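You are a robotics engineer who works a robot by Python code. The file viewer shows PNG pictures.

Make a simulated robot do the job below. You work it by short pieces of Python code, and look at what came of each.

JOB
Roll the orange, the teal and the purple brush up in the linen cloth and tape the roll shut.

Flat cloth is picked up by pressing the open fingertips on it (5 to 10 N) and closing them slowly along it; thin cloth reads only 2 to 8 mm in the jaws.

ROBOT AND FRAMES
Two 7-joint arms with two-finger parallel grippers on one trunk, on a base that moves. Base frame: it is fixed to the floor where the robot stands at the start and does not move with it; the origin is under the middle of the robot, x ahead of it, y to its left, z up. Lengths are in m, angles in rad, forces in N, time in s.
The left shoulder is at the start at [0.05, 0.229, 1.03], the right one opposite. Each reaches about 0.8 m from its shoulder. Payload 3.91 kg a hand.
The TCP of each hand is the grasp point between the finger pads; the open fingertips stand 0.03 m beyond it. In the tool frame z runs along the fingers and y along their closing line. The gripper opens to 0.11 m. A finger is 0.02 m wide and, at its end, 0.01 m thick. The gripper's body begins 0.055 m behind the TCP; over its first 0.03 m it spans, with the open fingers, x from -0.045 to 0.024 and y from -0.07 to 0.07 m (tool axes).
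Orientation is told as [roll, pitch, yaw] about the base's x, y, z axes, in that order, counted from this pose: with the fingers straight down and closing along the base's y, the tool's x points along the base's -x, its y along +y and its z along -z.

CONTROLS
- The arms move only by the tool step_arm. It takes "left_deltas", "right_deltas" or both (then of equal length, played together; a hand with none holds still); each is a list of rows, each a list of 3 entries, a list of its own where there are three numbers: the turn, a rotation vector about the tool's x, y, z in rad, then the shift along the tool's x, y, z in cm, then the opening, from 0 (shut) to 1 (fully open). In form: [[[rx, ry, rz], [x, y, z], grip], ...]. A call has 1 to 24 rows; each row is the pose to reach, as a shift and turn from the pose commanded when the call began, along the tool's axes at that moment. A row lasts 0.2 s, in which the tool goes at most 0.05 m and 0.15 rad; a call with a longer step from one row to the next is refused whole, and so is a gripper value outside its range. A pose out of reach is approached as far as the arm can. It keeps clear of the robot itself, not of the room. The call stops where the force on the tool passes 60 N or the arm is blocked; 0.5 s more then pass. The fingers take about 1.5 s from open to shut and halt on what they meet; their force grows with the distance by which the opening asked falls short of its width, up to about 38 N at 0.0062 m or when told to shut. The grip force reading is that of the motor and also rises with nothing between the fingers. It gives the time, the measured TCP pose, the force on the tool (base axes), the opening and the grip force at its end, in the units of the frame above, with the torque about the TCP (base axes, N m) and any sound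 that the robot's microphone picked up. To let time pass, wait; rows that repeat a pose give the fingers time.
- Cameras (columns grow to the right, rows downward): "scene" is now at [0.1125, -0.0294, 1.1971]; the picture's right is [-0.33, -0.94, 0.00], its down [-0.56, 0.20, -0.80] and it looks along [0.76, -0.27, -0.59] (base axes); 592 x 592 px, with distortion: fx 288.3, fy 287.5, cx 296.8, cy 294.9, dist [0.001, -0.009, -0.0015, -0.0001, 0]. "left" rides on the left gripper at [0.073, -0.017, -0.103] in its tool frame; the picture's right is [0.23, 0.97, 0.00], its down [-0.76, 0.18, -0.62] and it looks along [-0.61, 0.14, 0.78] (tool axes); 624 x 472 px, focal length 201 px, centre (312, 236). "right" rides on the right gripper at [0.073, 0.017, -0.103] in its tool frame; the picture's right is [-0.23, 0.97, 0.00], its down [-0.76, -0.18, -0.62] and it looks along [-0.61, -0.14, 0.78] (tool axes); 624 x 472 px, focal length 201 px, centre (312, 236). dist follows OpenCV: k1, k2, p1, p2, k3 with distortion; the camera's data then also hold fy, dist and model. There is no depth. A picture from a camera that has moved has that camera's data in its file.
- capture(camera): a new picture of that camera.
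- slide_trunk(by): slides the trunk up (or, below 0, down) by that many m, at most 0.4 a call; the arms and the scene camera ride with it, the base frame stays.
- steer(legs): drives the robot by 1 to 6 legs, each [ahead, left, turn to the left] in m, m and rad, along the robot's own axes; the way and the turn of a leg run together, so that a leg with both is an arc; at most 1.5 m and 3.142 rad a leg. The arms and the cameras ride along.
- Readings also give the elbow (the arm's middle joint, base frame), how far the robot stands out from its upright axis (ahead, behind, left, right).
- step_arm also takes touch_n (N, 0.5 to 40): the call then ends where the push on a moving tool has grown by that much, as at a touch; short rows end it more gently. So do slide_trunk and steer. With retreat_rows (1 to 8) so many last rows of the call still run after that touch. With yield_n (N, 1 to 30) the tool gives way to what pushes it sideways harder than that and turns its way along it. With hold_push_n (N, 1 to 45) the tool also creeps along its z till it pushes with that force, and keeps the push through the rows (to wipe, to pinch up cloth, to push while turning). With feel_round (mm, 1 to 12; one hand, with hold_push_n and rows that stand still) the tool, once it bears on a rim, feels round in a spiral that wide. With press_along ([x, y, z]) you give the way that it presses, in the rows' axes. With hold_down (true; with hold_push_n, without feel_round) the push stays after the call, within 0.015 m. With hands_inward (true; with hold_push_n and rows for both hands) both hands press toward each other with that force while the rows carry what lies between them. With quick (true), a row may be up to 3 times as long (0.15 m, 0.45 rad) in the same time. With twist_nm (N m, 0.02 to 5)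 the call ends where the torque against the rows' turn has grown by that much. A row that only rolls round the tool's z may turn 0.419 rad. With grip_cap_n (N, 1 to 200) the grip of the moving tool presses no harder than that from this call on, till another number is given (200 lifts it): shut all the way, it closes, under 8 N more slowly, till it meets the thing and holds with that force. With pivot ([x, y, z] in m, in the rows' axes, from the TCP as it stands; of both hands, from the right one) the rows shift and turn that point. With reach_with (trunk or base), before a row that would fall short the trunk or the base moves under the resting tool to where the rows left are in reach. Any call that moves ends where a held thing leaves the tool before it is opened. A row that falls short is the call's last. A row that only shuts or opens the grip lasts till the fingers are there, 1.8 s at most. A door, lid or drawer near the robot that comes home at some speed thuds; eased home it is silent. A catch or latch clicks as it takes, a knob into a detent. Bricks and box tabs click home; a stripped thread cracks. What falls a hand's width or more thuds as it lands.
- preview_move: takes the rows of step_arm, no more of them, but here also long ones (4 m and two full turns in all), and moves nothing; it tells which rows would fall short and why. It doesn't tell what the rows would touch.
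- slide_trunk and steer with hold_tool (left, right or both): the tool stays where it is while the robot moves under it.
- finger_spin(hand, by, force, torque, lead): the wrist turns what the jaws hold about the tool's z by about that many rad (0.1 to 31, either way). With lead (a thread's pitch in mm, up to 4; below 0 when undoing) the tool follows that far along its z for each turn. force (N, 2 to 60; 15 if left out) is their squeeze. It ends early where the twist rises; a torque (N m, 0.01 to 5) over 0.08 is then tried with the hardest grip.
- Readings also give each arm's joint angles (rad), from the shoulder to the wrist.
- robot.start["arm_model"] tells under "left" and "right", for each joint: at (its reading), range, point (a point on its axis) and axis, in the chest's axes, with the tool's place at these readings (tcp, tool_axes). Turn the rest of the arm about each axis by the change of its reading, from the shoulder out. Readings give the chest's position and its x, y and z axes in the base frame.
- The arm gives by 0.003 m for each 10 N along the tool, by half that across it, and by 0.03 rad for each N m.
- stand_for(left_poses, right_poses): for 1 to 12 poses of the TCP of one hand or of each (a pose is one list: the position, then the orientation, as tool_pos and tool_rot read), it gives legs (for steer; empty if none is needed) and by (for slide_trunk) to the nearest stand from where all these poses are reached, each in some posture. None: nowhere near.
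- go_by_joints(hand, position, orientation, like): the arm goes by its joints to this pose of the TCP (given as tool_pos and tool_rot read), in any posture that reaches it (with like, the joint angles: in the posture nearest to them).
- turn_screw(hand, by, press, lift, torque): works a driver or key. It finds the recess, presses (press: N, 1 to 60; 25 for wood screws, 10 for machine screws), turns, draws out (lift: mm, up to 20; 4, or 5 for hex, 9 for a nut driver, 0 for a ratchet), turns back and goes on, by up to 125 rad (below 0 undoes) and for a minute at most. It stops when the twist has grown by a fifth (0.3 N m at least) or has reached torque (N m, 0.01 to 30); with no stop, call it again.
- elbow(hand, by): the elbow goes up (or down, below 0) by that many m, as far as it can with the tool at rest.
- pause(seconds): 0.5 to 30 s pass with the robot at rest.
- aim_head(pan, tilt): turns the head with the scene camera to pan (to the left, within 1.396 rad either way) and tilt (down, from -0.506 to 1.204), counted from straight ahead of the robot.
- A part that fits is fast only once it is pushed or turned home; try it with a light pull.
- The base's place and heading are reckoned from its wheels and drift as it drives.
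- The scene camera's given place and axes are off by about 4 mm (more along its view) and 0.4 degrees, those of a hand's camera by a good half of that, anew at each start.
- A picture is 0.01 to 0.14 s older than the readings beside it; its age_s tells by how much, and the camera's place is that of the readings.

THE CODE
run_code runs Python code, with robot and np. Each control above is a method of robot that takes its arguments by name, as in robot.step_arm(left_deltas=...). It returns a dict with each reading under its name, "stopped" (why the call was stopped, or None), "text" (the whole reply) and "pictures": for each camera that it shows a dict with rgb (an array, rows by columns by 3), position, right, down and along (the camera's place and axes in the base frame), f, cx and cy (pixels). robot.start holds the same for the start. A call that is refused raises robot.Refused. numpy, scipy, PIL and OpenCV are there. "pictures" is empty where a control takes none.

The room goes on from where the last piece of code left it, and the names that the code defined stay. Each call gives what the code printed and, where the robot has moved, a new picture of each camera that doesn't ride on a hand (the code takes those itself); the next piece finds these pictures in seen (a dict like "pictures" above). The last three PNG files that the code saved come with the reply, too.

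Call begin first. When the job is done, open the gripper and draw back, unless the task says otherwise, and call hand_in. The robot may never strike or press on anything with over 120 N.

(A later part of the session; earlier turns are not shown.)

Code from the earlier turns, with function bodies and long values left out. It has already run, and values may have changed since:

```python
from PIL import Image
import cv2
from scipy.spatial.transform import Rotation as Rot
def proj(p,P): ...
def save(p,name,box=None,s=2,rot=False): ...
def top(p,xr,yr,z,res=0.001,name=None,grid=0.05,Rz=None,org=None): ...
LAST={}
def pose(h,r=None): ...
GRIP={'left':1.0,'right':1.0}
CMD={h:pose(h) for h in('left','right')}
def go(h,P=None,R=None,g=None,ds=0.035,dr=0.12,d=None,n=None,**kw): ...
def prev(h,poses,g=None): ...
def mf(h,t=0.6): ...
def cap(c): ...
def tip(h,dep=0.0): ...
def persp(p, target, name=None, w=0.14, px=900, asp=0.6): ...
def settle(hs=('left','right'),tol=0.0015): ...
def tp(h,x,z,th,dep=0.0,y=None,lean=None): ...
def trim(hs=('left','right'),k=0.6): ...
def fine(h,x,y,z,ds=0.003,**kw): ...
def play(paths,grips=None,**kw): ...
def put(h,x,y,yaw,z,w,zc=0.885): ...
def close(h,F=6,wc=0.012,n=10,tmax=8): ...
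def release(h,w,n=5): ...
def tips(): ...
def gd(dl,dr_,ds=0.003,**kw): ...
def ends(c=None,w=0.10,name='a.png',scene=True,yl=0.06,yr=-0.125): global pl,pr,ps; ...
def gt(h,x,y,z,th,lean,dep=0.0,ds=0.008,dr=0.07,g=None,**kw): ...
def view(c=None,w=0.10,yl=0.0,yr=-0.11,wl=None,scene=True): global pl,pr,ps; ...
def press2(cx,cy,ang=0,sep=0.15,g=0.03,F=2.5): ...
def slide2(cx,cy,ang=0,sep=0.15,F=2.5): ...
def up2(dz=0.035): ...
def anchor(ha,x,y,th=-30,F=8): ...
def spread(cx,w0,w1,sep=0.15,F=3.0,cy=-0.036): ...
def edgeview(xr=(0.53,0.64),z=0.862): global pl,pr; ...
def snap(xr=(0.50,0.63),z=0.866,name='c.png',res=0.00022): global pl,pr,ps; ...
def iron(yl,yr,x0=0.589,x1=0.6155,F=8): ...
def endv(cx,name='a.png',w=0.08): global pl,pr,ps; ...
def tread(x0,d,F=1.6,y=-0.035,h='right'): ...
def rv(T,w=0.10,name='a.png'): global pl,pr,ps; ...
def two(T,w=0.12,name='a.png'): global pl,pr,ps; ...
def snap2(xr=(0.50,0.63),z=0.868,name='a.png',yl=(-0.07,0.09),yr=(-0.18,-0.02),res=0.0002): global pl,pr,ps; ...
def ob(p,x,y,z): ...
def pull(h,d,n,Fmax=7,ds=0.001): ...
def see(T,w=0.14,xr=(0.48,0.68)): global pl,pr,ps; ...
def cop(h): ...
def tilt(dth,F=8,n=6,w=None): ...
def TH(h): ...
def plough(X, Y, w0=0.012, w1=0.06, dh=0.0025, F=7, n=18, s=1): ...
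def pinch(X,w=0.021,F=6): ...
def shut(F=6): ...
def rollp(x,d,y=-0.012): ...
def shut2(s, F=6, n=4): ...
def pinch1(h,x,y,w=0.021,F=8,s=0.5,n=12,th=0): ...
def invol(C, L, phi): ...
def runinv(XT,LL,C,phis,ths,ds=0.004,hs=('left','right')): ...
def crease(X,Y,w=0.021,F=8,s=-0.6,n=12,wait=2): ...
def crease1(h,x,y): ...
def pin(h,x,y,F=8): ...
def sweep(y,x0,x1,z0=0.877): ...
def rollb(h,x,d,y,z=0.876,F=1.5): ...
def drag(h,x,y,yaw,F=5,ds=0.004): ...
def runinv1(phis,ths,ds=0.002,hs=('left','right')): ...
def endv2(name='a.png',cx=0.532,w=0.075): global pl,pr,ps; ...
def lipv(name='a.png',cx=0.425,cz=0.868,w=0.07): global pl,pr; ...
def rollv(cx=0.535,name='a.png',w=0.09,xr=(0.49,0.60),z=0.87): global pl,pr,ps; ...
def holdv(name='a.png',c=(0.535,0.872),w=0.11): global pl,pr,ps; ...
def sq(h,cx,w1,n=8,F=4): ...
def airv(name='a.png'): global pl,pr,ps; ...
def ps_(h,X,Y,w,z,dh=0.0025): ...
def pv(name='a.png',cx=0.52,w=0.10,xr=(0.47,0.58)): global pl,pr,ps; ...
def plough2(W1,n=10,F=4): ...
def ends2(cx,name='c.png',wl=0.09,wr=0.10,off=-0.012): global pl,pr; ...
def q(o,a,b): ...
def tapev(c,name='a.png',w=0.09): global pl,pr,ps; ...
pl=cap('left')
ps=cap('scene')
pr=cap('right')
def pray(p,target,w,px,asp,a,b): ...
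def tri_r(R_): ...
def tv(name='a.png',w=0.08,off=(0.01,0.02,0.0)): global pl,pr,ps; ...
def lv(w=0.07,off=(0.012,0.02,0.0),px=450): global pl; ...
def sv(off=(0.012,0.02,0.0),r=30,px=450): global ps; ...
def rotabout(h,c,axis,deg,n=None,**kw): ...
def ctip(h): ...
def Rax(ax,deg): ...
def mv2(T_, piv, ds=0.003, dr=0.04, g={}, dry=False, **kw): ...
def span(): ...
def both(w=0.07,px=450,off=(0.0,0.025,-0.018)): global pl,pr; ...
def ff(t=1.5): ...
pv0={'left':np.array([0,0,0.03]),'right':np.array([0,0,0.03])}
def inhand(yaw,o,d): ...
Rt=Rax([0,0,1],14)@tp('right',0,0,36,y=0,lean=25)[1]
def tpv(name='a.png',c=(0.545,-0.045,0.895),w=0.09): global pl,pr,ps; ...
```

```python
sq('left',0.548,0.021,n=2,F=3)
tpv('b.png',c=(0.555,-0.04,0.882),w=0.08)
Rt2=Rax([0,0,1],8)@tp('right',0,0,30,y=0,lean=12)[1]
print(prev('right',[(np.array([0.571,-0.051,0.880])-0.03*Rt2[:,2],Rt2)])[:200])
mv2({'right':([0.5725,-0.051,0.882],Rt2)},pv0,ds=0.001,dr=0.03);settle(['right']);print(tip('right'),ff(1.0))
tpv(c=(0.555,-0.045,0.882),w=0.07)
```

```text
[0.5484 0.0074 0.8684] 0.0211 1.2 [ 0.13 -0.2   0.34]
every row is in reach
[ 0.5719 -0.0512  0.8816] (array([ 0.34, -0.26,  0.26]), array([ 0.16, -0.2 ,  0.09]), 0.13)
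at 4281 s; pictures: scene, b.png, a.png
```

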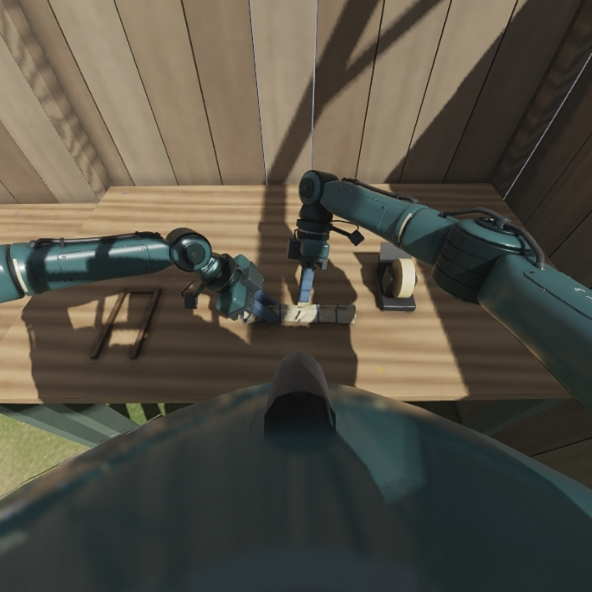

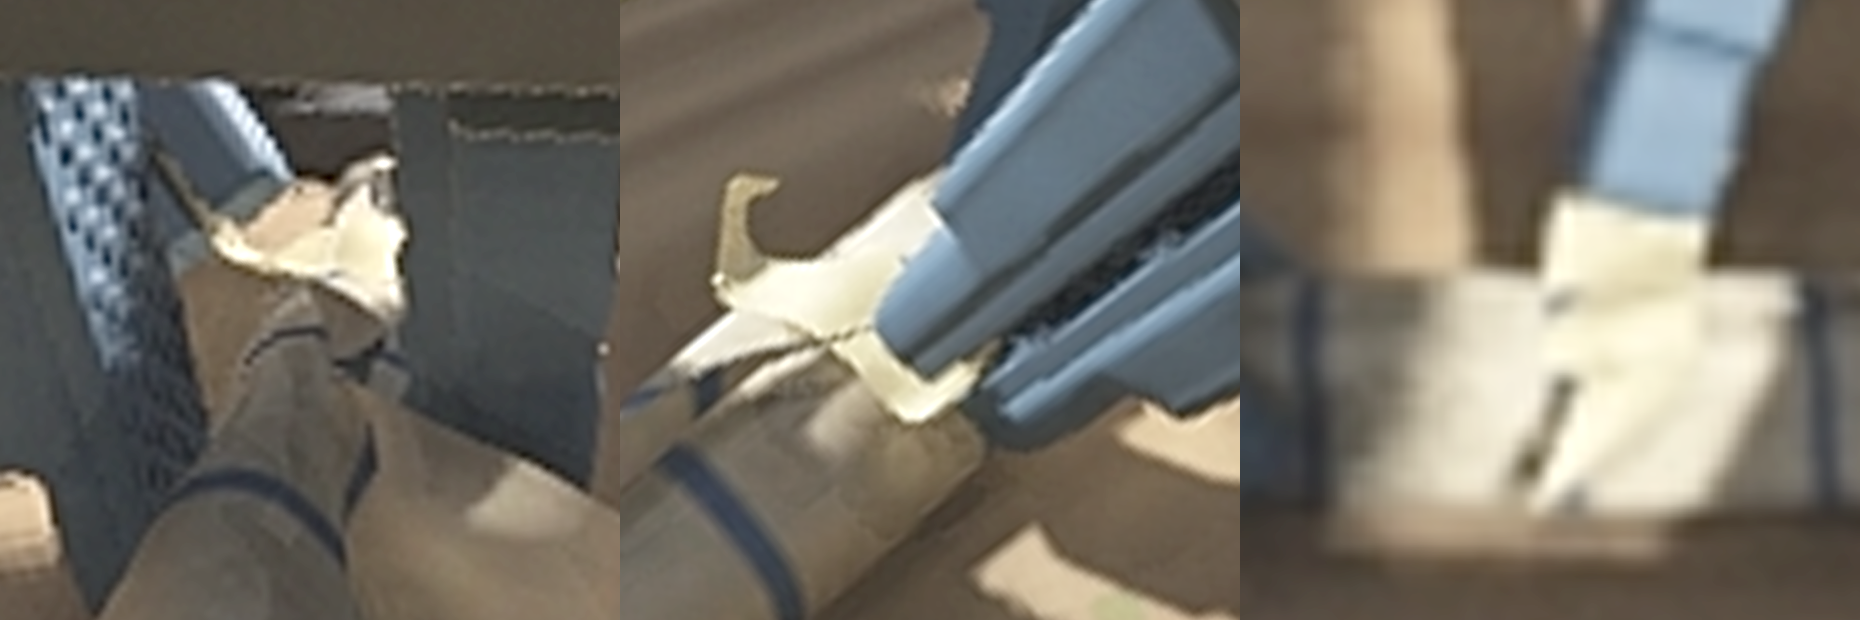

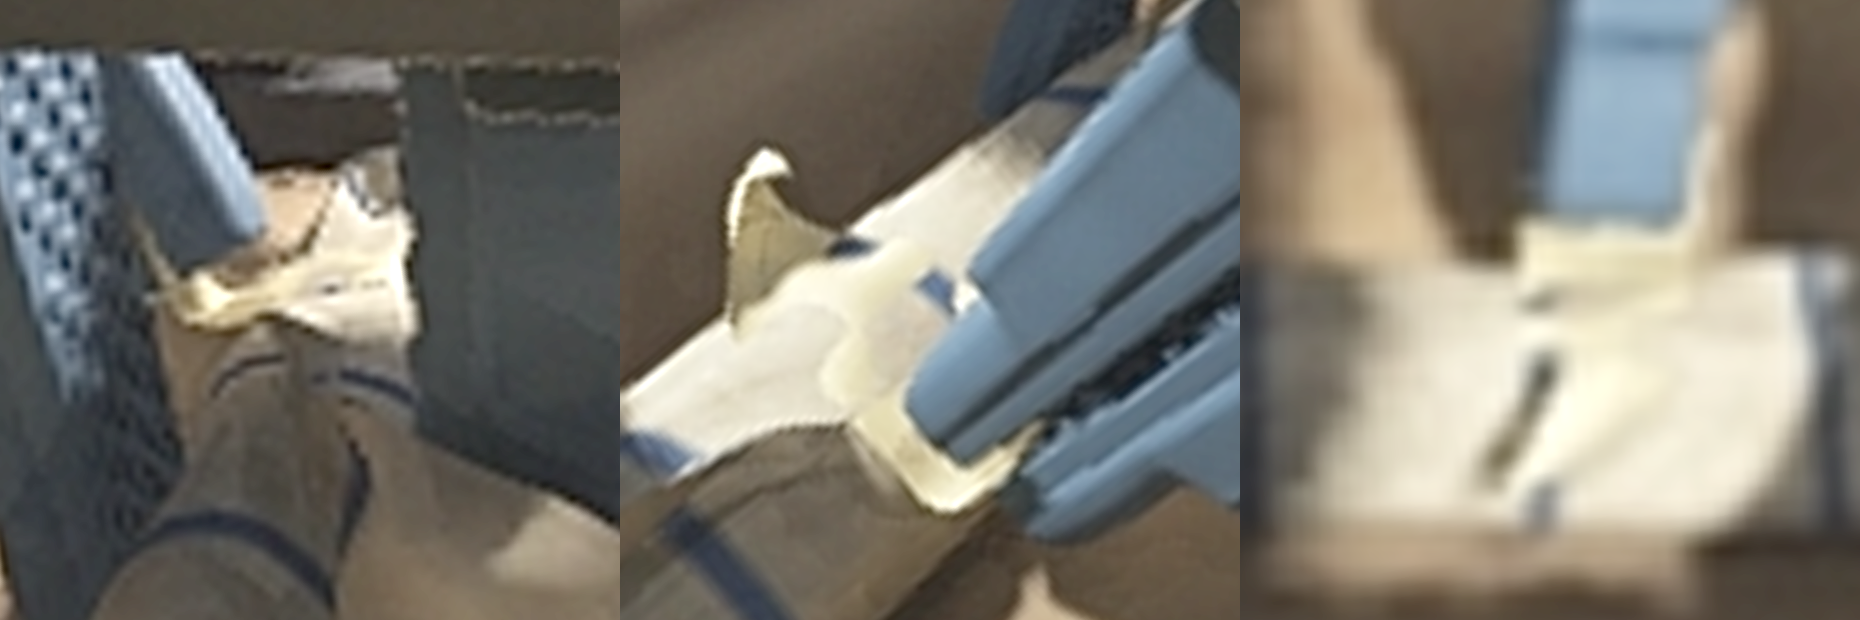

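```python
save(pl,'a.png',s=2.2,rot=True)
u,v=proj(ps,[0.55,-0.04,0.875]).astype(int);save(ps,'b.png',(u-75,v-30,u+75,v+30),9)
persp(pr,[0.545,-0.02,0.877],name='c.png',w=0.2,px=1000,asp=0.8)
```

```text
at 4281 s; pictures: a.png, b.png, c.png
```

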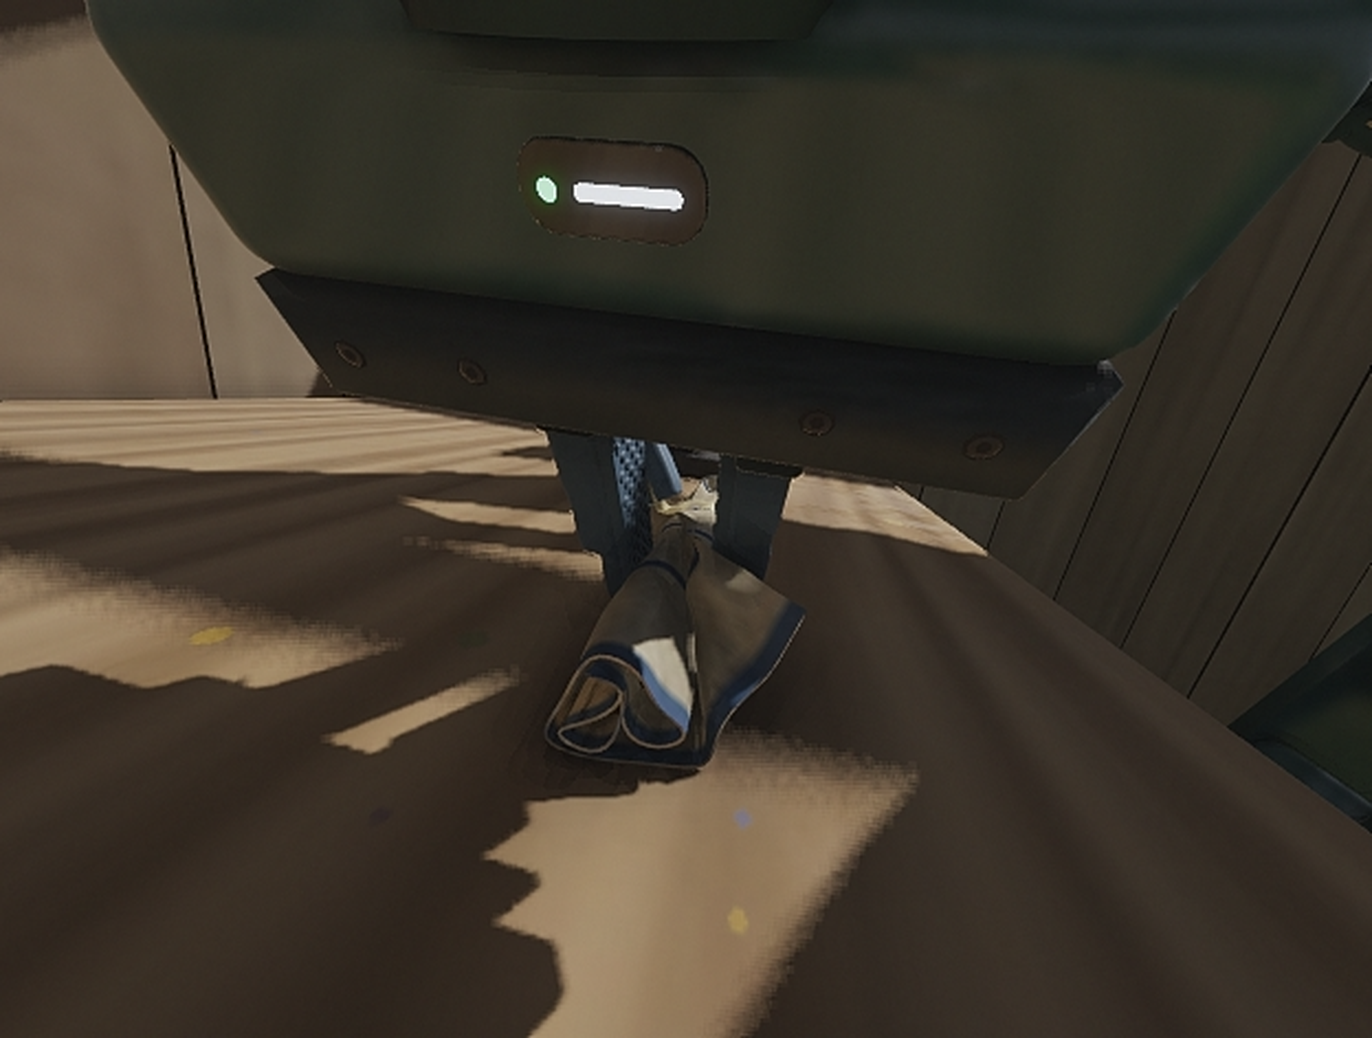

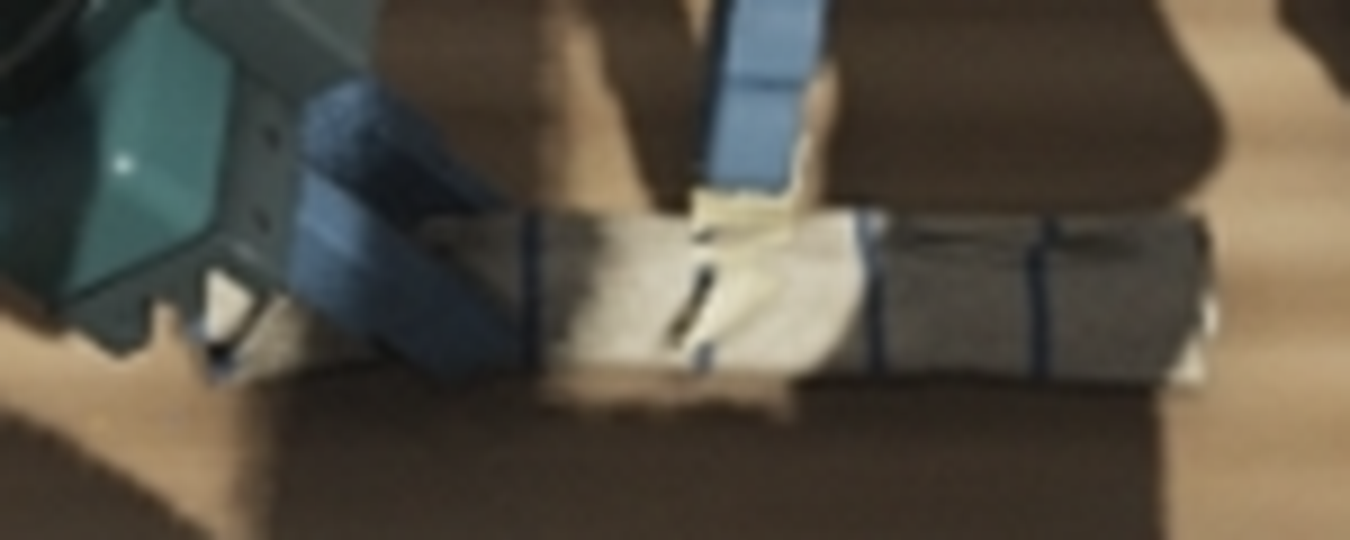

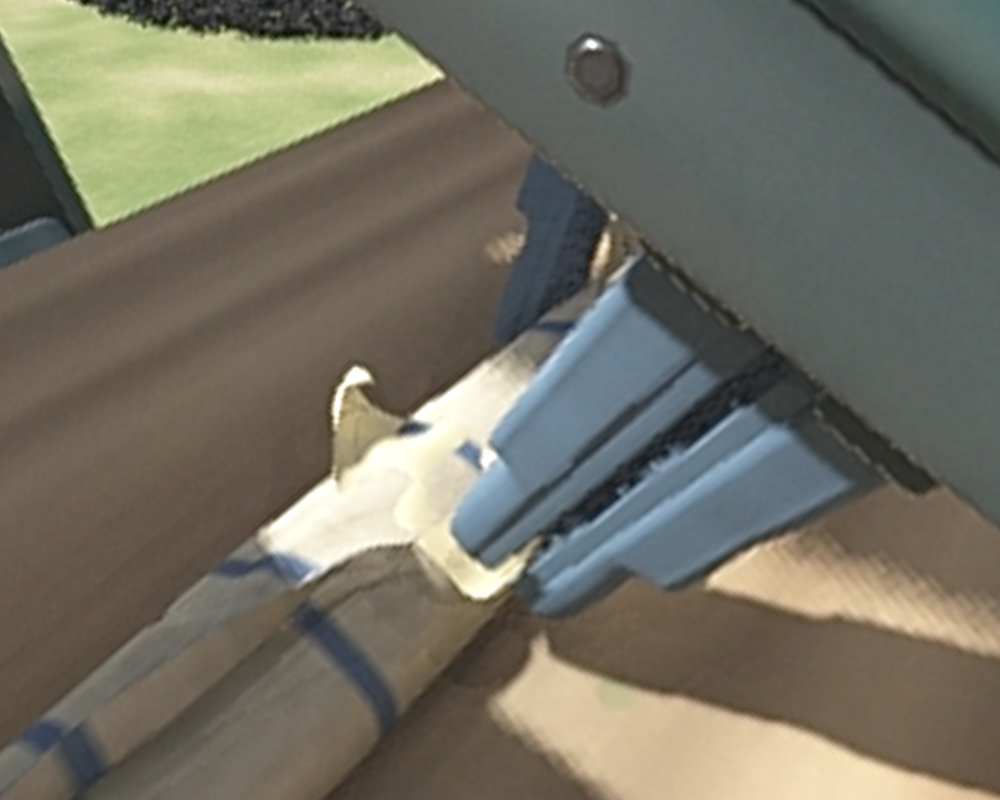

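```python
tips()
```

```text
at 4281 s; pictures: none, as the robot has not moved
```

```python
print(tips(), tip('left'),tip('right'))
tpv('a.png',c=(0.555,-0.05,0.885),w=0.08)
Image.fromarray(np.hstack([cv2.resize(pl['rgb'],None,fx=1.5,fy=1.5,interpolation=cv2.INTER_CUBIC),cv2.resize(pr['rgb'],None,fx=1.5,fy=1.5,interpolation=cv2.INTER_CUBIC)])).save('b.png')
top(ps,(0.49,0.60),(-0.197,0.118),0.882,res=0.000225,grid=0.01,name='c.png')
print(pl['position'],pr['position'],ps['position'])
print(mf('right'),mf('left'))
print(CMD['right'][1].round(3))
```

```text
{'left': array([0.5484, 0.0074, 0.8684]), 'right': array([ 0.5719, -0.0512,  0.8816])} [0.5484 0.0074 0.8684] [ 0.5719 -0.0512  0.8816]
[0.52795748 0.1418074  0.93719836] [ 0.63022378 -0.14297442  0.98898703] [ 0.2048672  -0.03947202  1.3651    ]
[-0.13  0.35  0.35] [ 0.44 -0.11  0.33]
[[ 0.033 -0.858 -0.513]
 [-0.983 -0.121  0.138]
 [-0.18   0.5   -0.847]]
at 4282 s; pictures: scene, a.png, b.png, c.png
```

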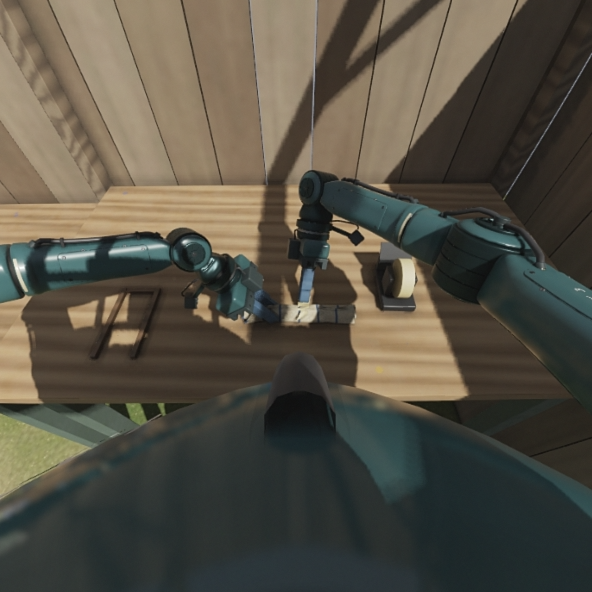

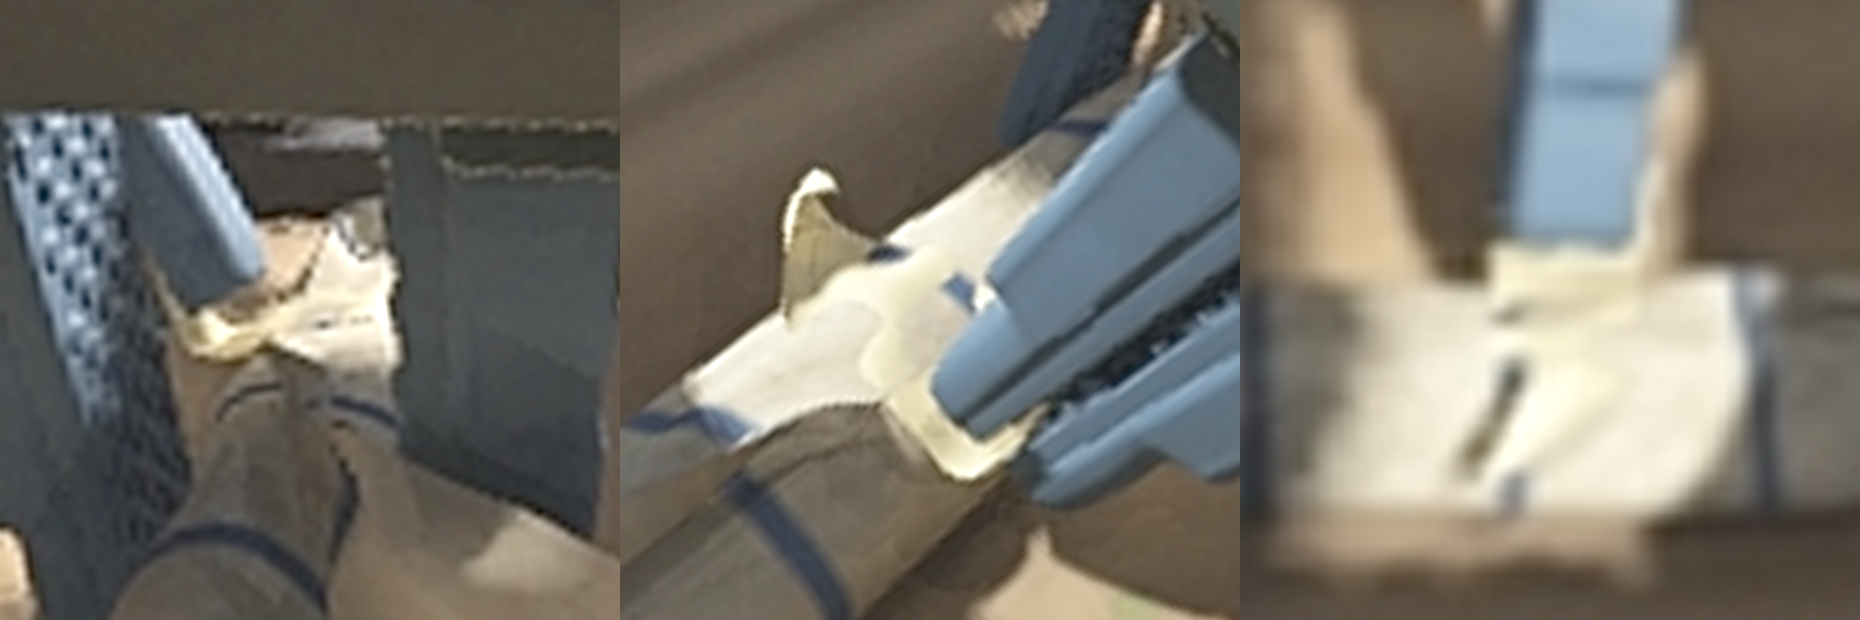

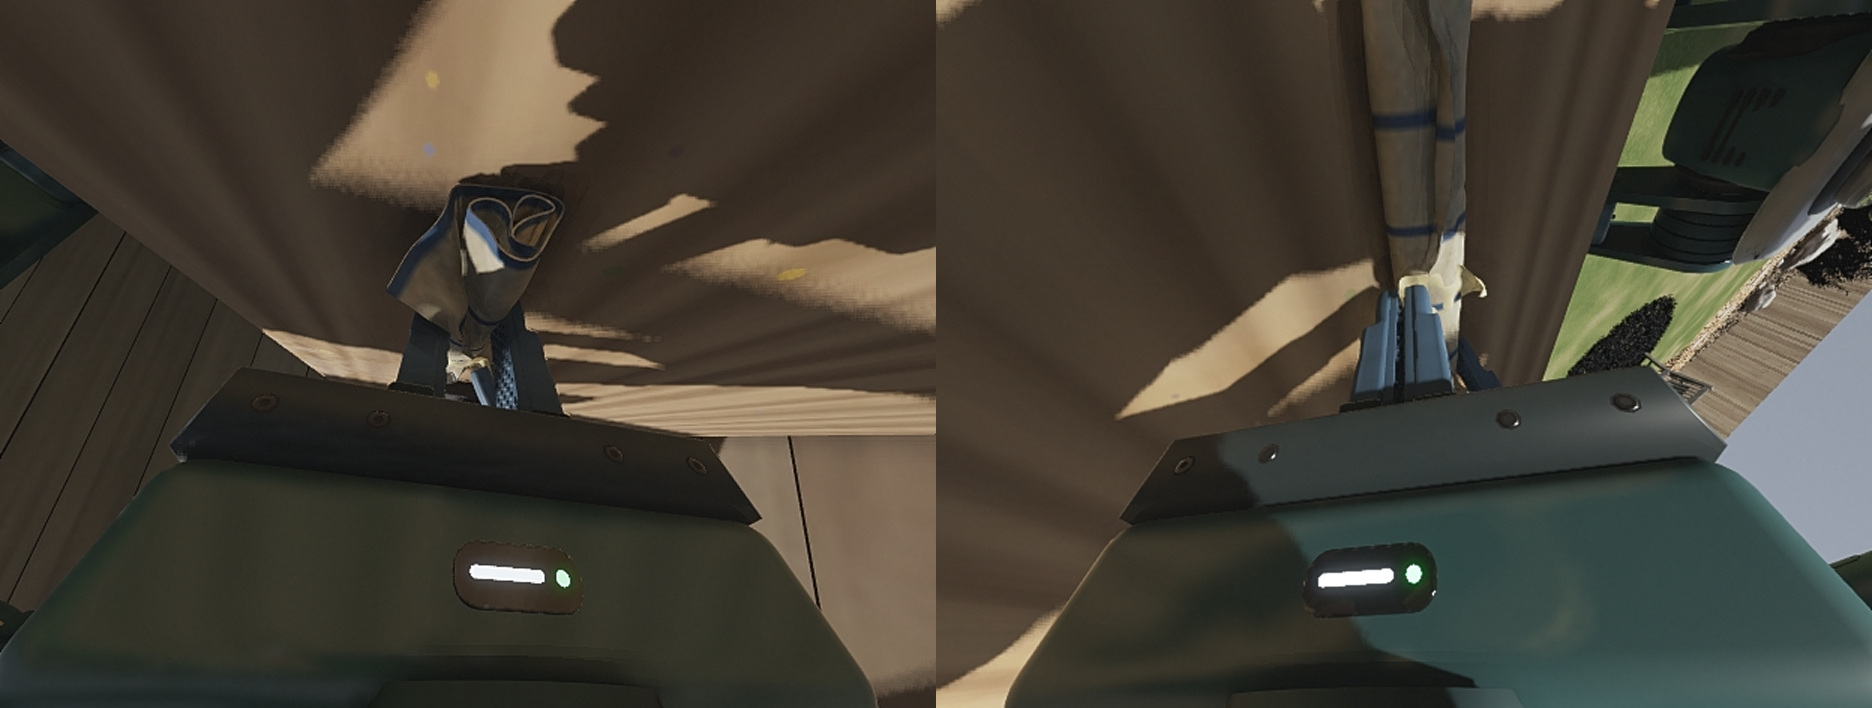

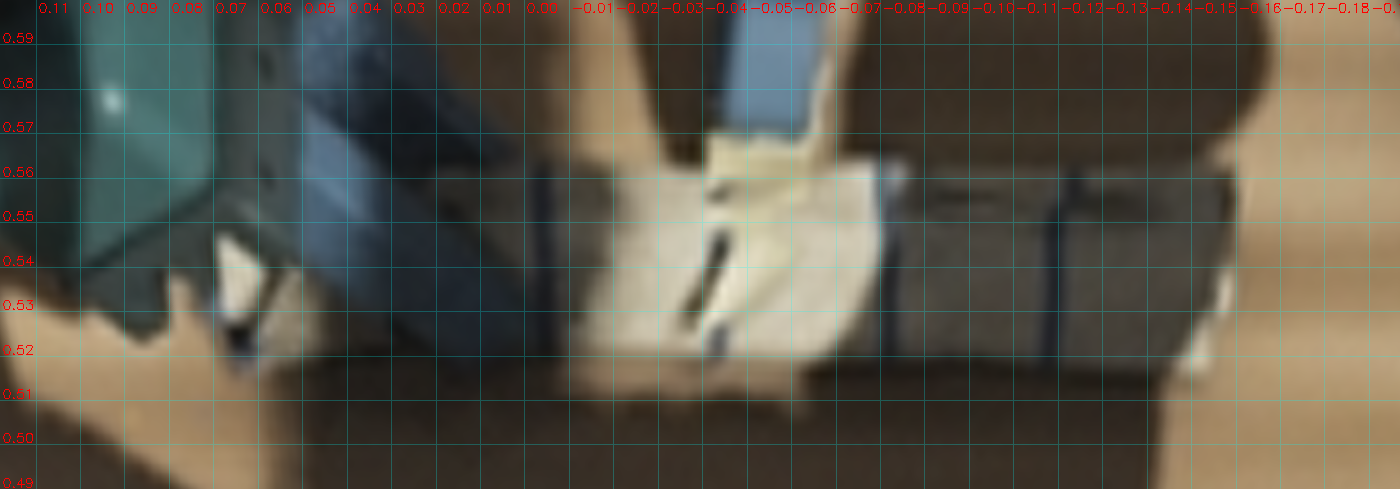

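```python
F0r=mf('right',1.5);F0l=mf('left',1.5);print(F0r,F0l)
for k in range(7):
    go('right',d=[-0.0007,0.0001,-0.0008],ds=0.003)
    F=mf('right',1.0)-F0r
    print(k,tip('right'),F.round(2),round(np.linalg.norm(F),2))
    if np.linalg.norm(F)>1.5: break
tpv('a.png',c=(0.555,-0.05,0.885),w=0.08)
```

```text
[-0.26  0.2   0.21] [ 0.23 -0.26  0.46]
0 [ 0.5709 -0.0508  0.88  ] [-0.03 -0.27 -0.18] 0.33
1 [ 0.5709 -0.0507  0.88  ] [ 0.56  0.04 -0.29] 0.63
2 [ 0.5703 -0.0524  0.8793] [ 0.41 -0.19 -0.24] 0.51
3 [ 0.5672 -0.0518  0.8781] [ 0.4 -0.1  0.3] 0.51
4 [ 0.5664 -0.0513  0.8773] [ 0.44 -0.55 -0.06] 0.71
5 [ 0.5675 -0.0519  0.8752] [ 0.19  0.01 -0.15] 0.24
6 [ 0.5659 -0.0509  0.8759] [ 0.23 -0.09 -0.1 ] 0.27
at 4296 s; pictures: scene, a.png
```

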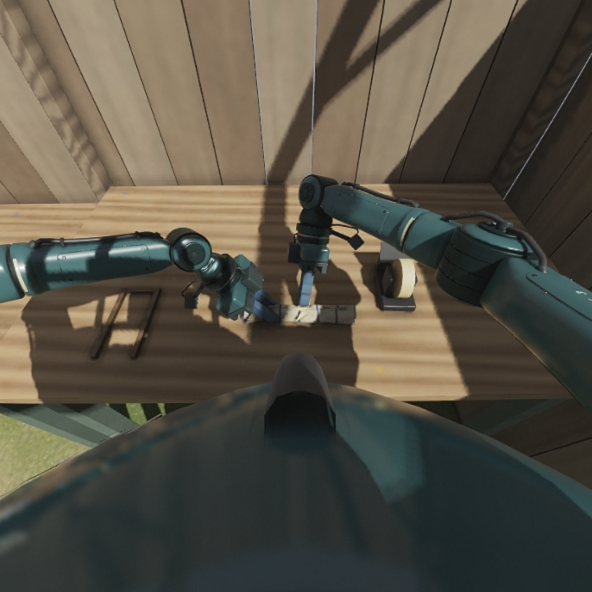

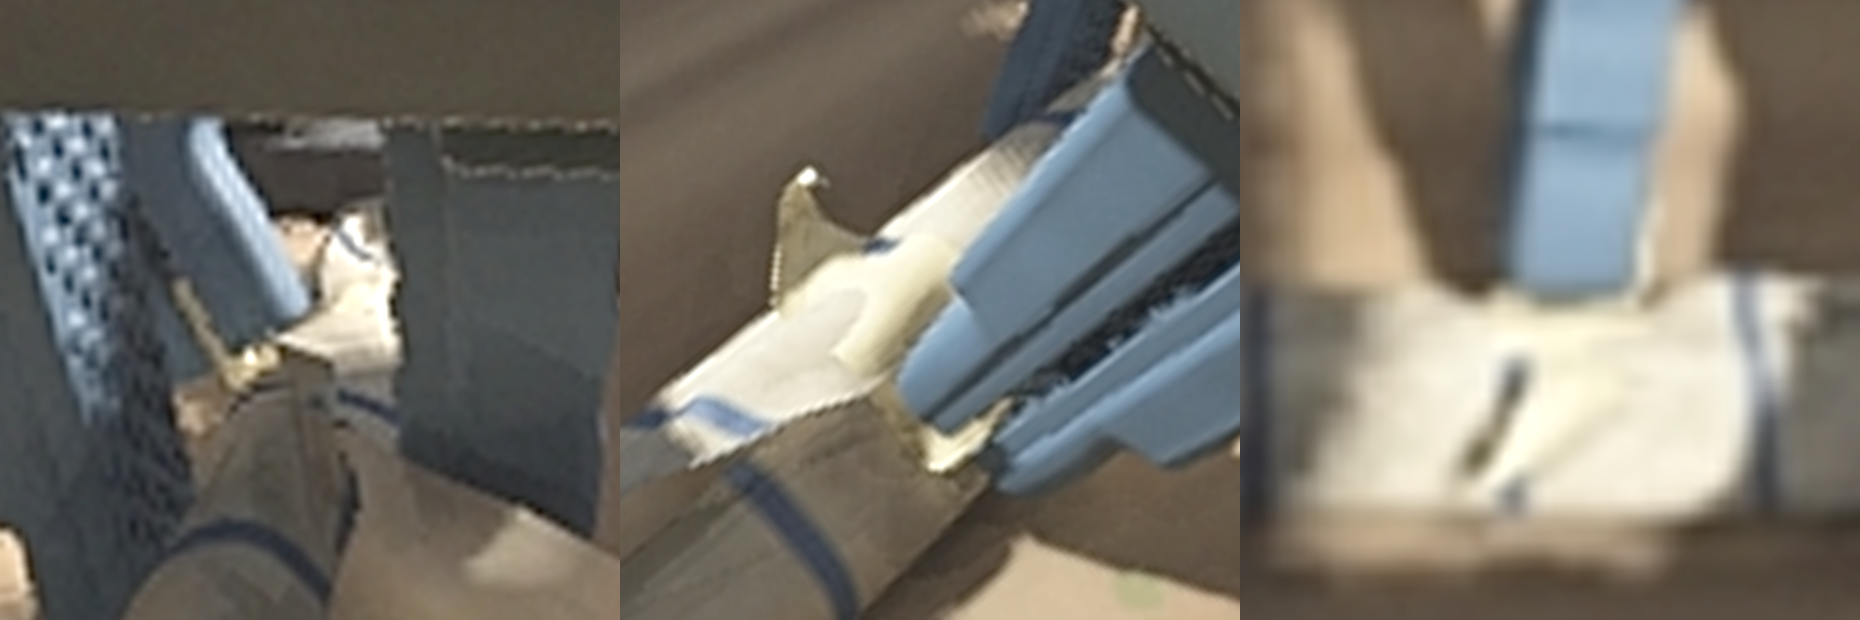

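```python
for k in range(6):
    go('right',d=[-0.0007,0.0001,-0.0008],ds=0.003)
    F=mf('right',1.0)-F0r
    print(k,tip('right'),F.round(2),round(np.linalg.norm(F),2))
    if np.linalg.norm(F)>1.5: break
print(mf('left',1.0)-F0l)
tpv('a.png',c=(0.555,-0.05,0.882),w=0.08)
```

```text
0 [ 0.5651 -0.0507  0.8763] [0.71 0.07 0.  ] 0.71
1 [ 0.5636 -0.0523  0.874 ] [ 0.53 -0.59  0.04] 0.79
2 [ 0.5636 -0.0523  0.874 ] [ 0.28 -0.06  0.06] 0.29
3 [ 0.5627 -0.0513  0.8737] [ 0.5  -0.27  0.28] 0.63
4 [ 0.5622 -0.0502  0.8726] [ 0.49 -0.12  0.11] 0.52
5 [ 0.562  -0.0516  0.8715] [ 0.78 -0.06  0.89] 1.18
[-0.39  0.37  0.47]
at 4306 s; pictures: scene, a.png
```

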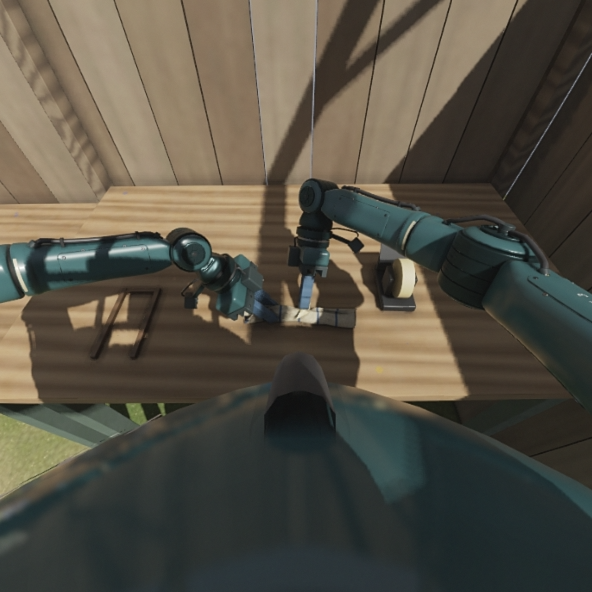

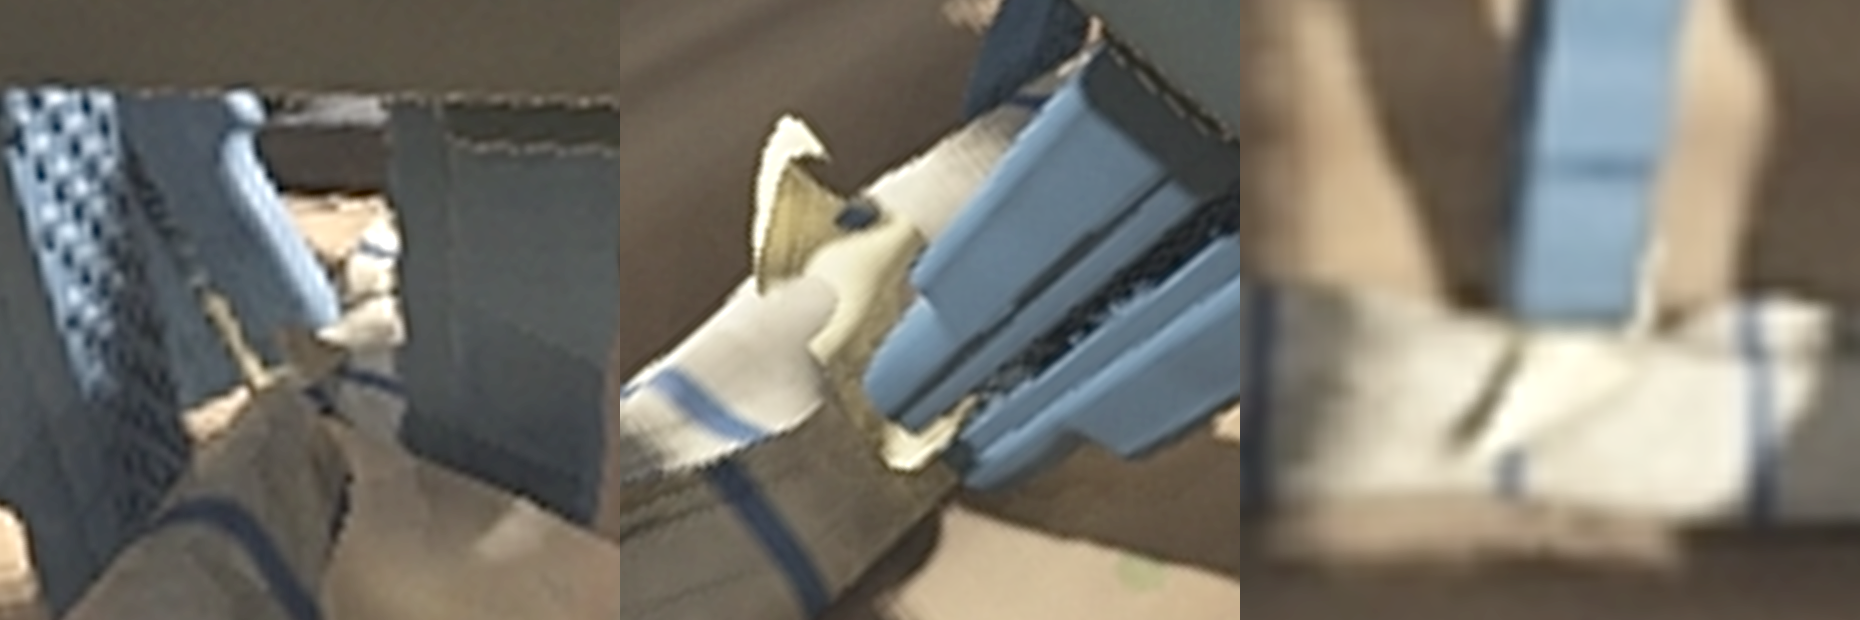

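```python
Rr=Rot.from_euler('y',np.radians(-18)).as_matrix()@CMD['right'][1]
c0=ctip('right');print(c0)
T_={'right':(c0+[0.003,0,0.0007],Rr)}
print(mv2(T_,{'right':np.array([0,0,0.03])},dry=True))
print(pose('left')[0],pose('left')[1][:,2],pose('right')[0])
```

```text
[ 0.5634 -0.0497  0.8716]
{'right': 'every row is in reach'}
[0.54814937 0.02470856 0.8931    ] [ 0.00175552 -0.57450351 -0.81850024] [ 0.57753694 -0.0556813   0.8969    ]
at 4306 s; pictures: scene
```

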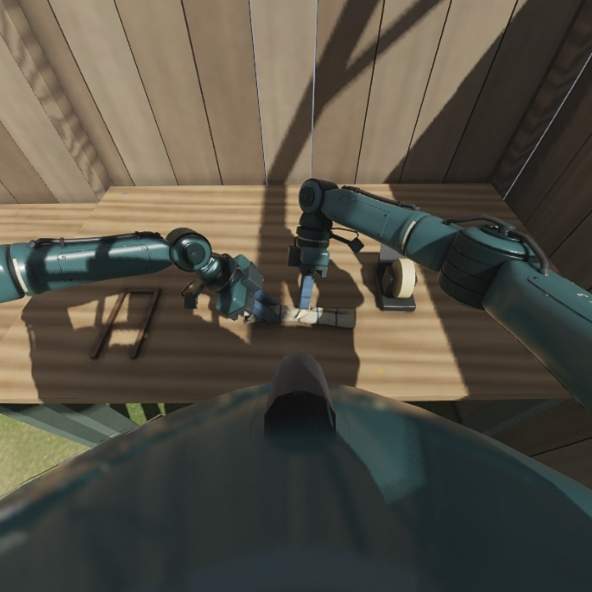

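```python
mv2(T_,{'right':np.array([0,0,0.03])},ds=0.002,dr=0.025)
print(tip('right'),mf('right',1.0)-F0r,mf('left',1.0)-F0l)
tpv('a.png',c=(0.555,-0.05,0.882),w=0.08)
```

```text
[ 0.5659 -0.051   0.8724] [ 0.12 -0.39  1.11] [-0.08  0.49  0.02]
at 4311 s; pictures: scene, a.png
```

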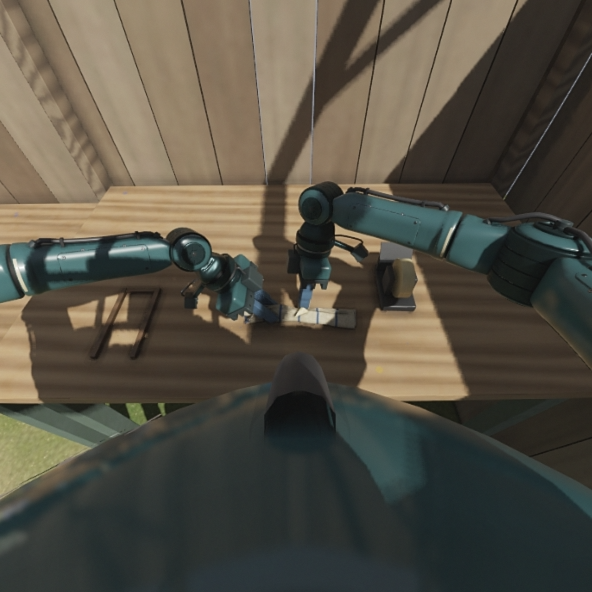

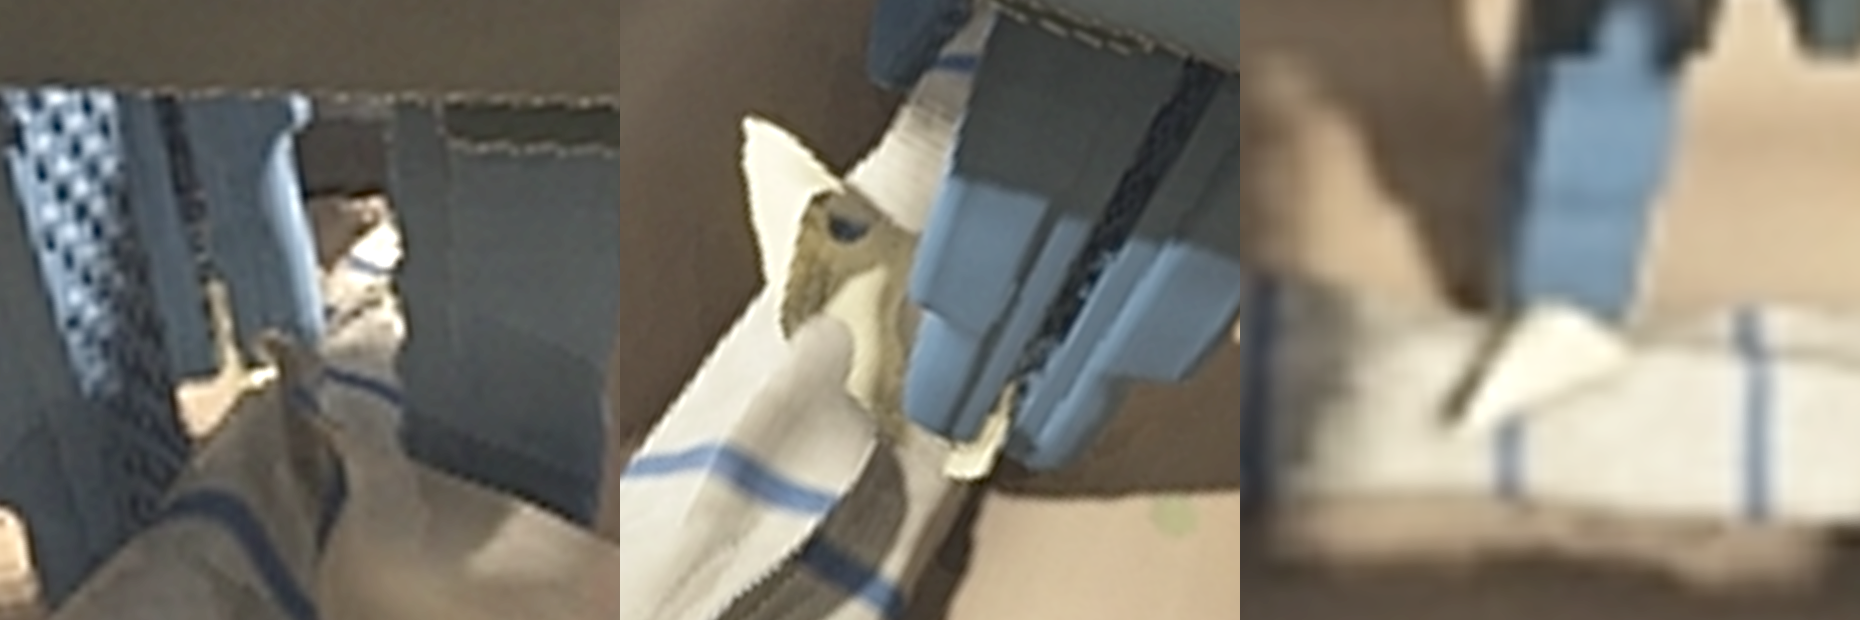

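```python
def open_near_fixed(w1,n=6,frac=1.0,h='right',extra=(0,0,0)):
    w0=LAST[h+'_opening'];P0,Ra=CMD[h];yv=Ra[:,1]*(1 if Ra[0,1]>0 else -1)  # toward far
    P=[(P0+(yv*frac*(w1-w0)/2+np.array(extra))*(k+1)/n,Ra) for k in range(n)]
    play({h:P},{h:[(w0+(w1-w0)*(k+1)/n)/0.11 for k in range(n)]})
    F=mf(h,1.0)
    print(tip(h),LAST[h+'_opening'],LAST[h+'_gripper_force'],(F-F0r).round(2))
print(LAST['right_opening'],GRIP['right'])
open_near_fixed(0.007,n=5)
tpv('a.png',c=(0.56,-0.05,0.878),w=0.07)
```

```text
0.0017 0.0
STOP: stopped in row 3 (left hand): the held thing left the tool; the commanded pose is now the 
[ 0.5652 -0.0513  0.8716] 0.0046 0.1 [ 0.37 -0.38 -0.15]
at 4313 s; pictures: scene, a.png
```

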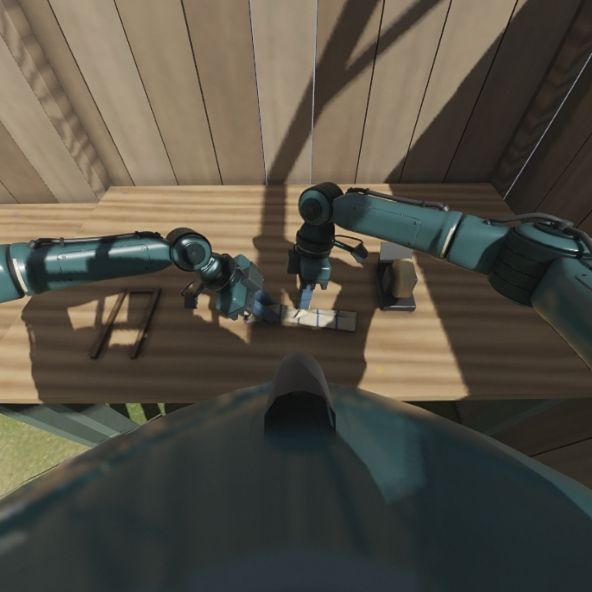

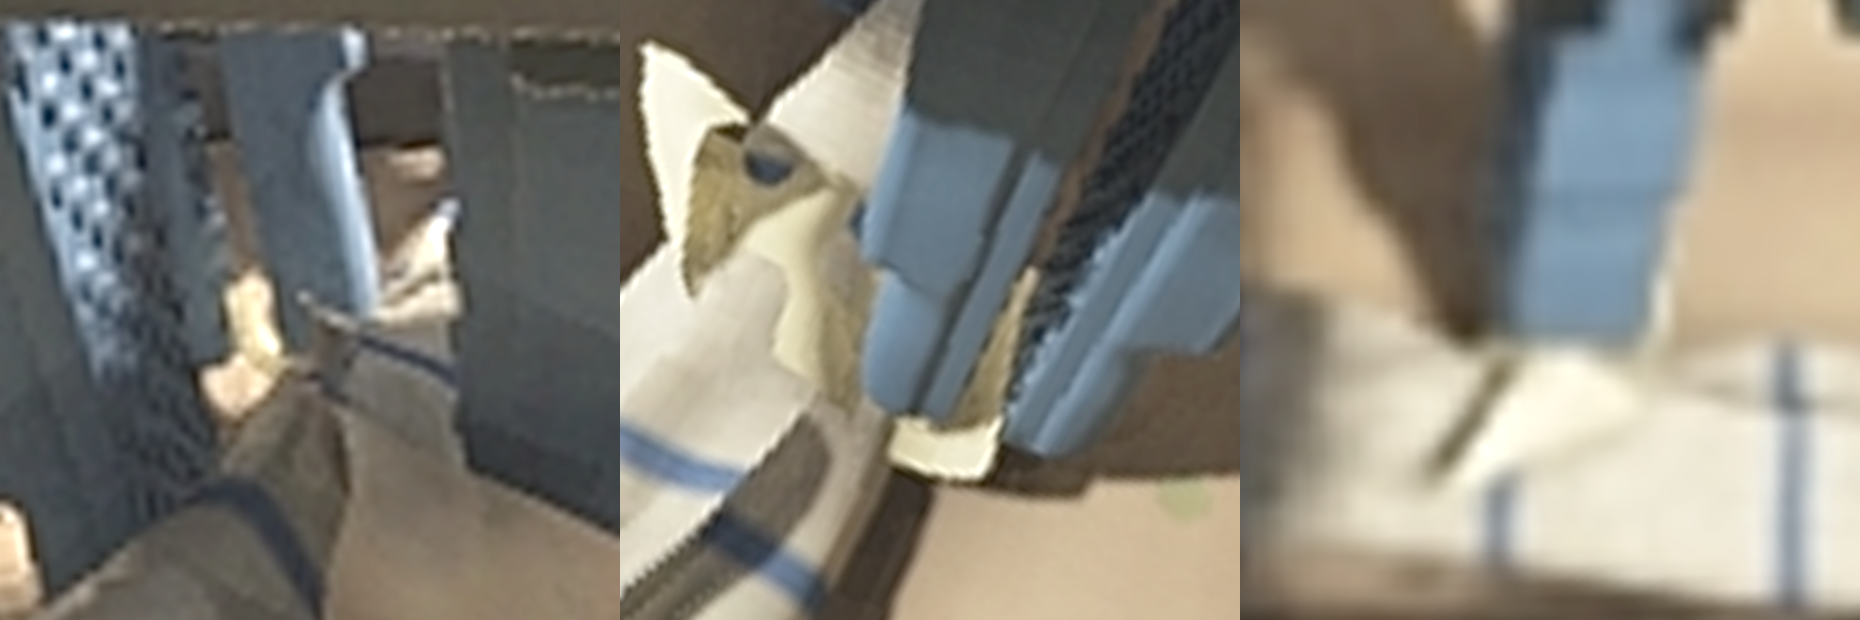

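```python
print(LAST['left_opening'],LAST['left_gripper_force'],GRIP,tips(),ctip('left'),ctip('right'))
Image.fromarray(np.hstack([cv2.resize(pl['rgb'][80:330,180:450],None,fx=3.4,fy=3.4,interpolation=cv2.INTER_CUBIC)[::-1,::-1],cv2.resize(pr['rgb'][30:280,180:450],None,fx=3.4,fy=3.4,interpolation=cv2.INTER_CUBIC)[::-1,::-1]])).save('b.png')
top(ps,(0.49,0.60),(-0.197,0.118),0.878,res=0.000225,grid=0.01,name='c.png')
```

```text
0.0213 0.7 {'left': 0.19090909090909092, 'right': 0.06363636363636364} {'left': array([0.5482, 0.0075, 0.8685]), 'right': array([ 0.5652, -0.0513,  0.8716])} [0.54748211 0.0080718  0.86845526] [ 0.56516925 -0.05142062  0.87156675]
at 4313 s; pictures: b.png, c.png
```

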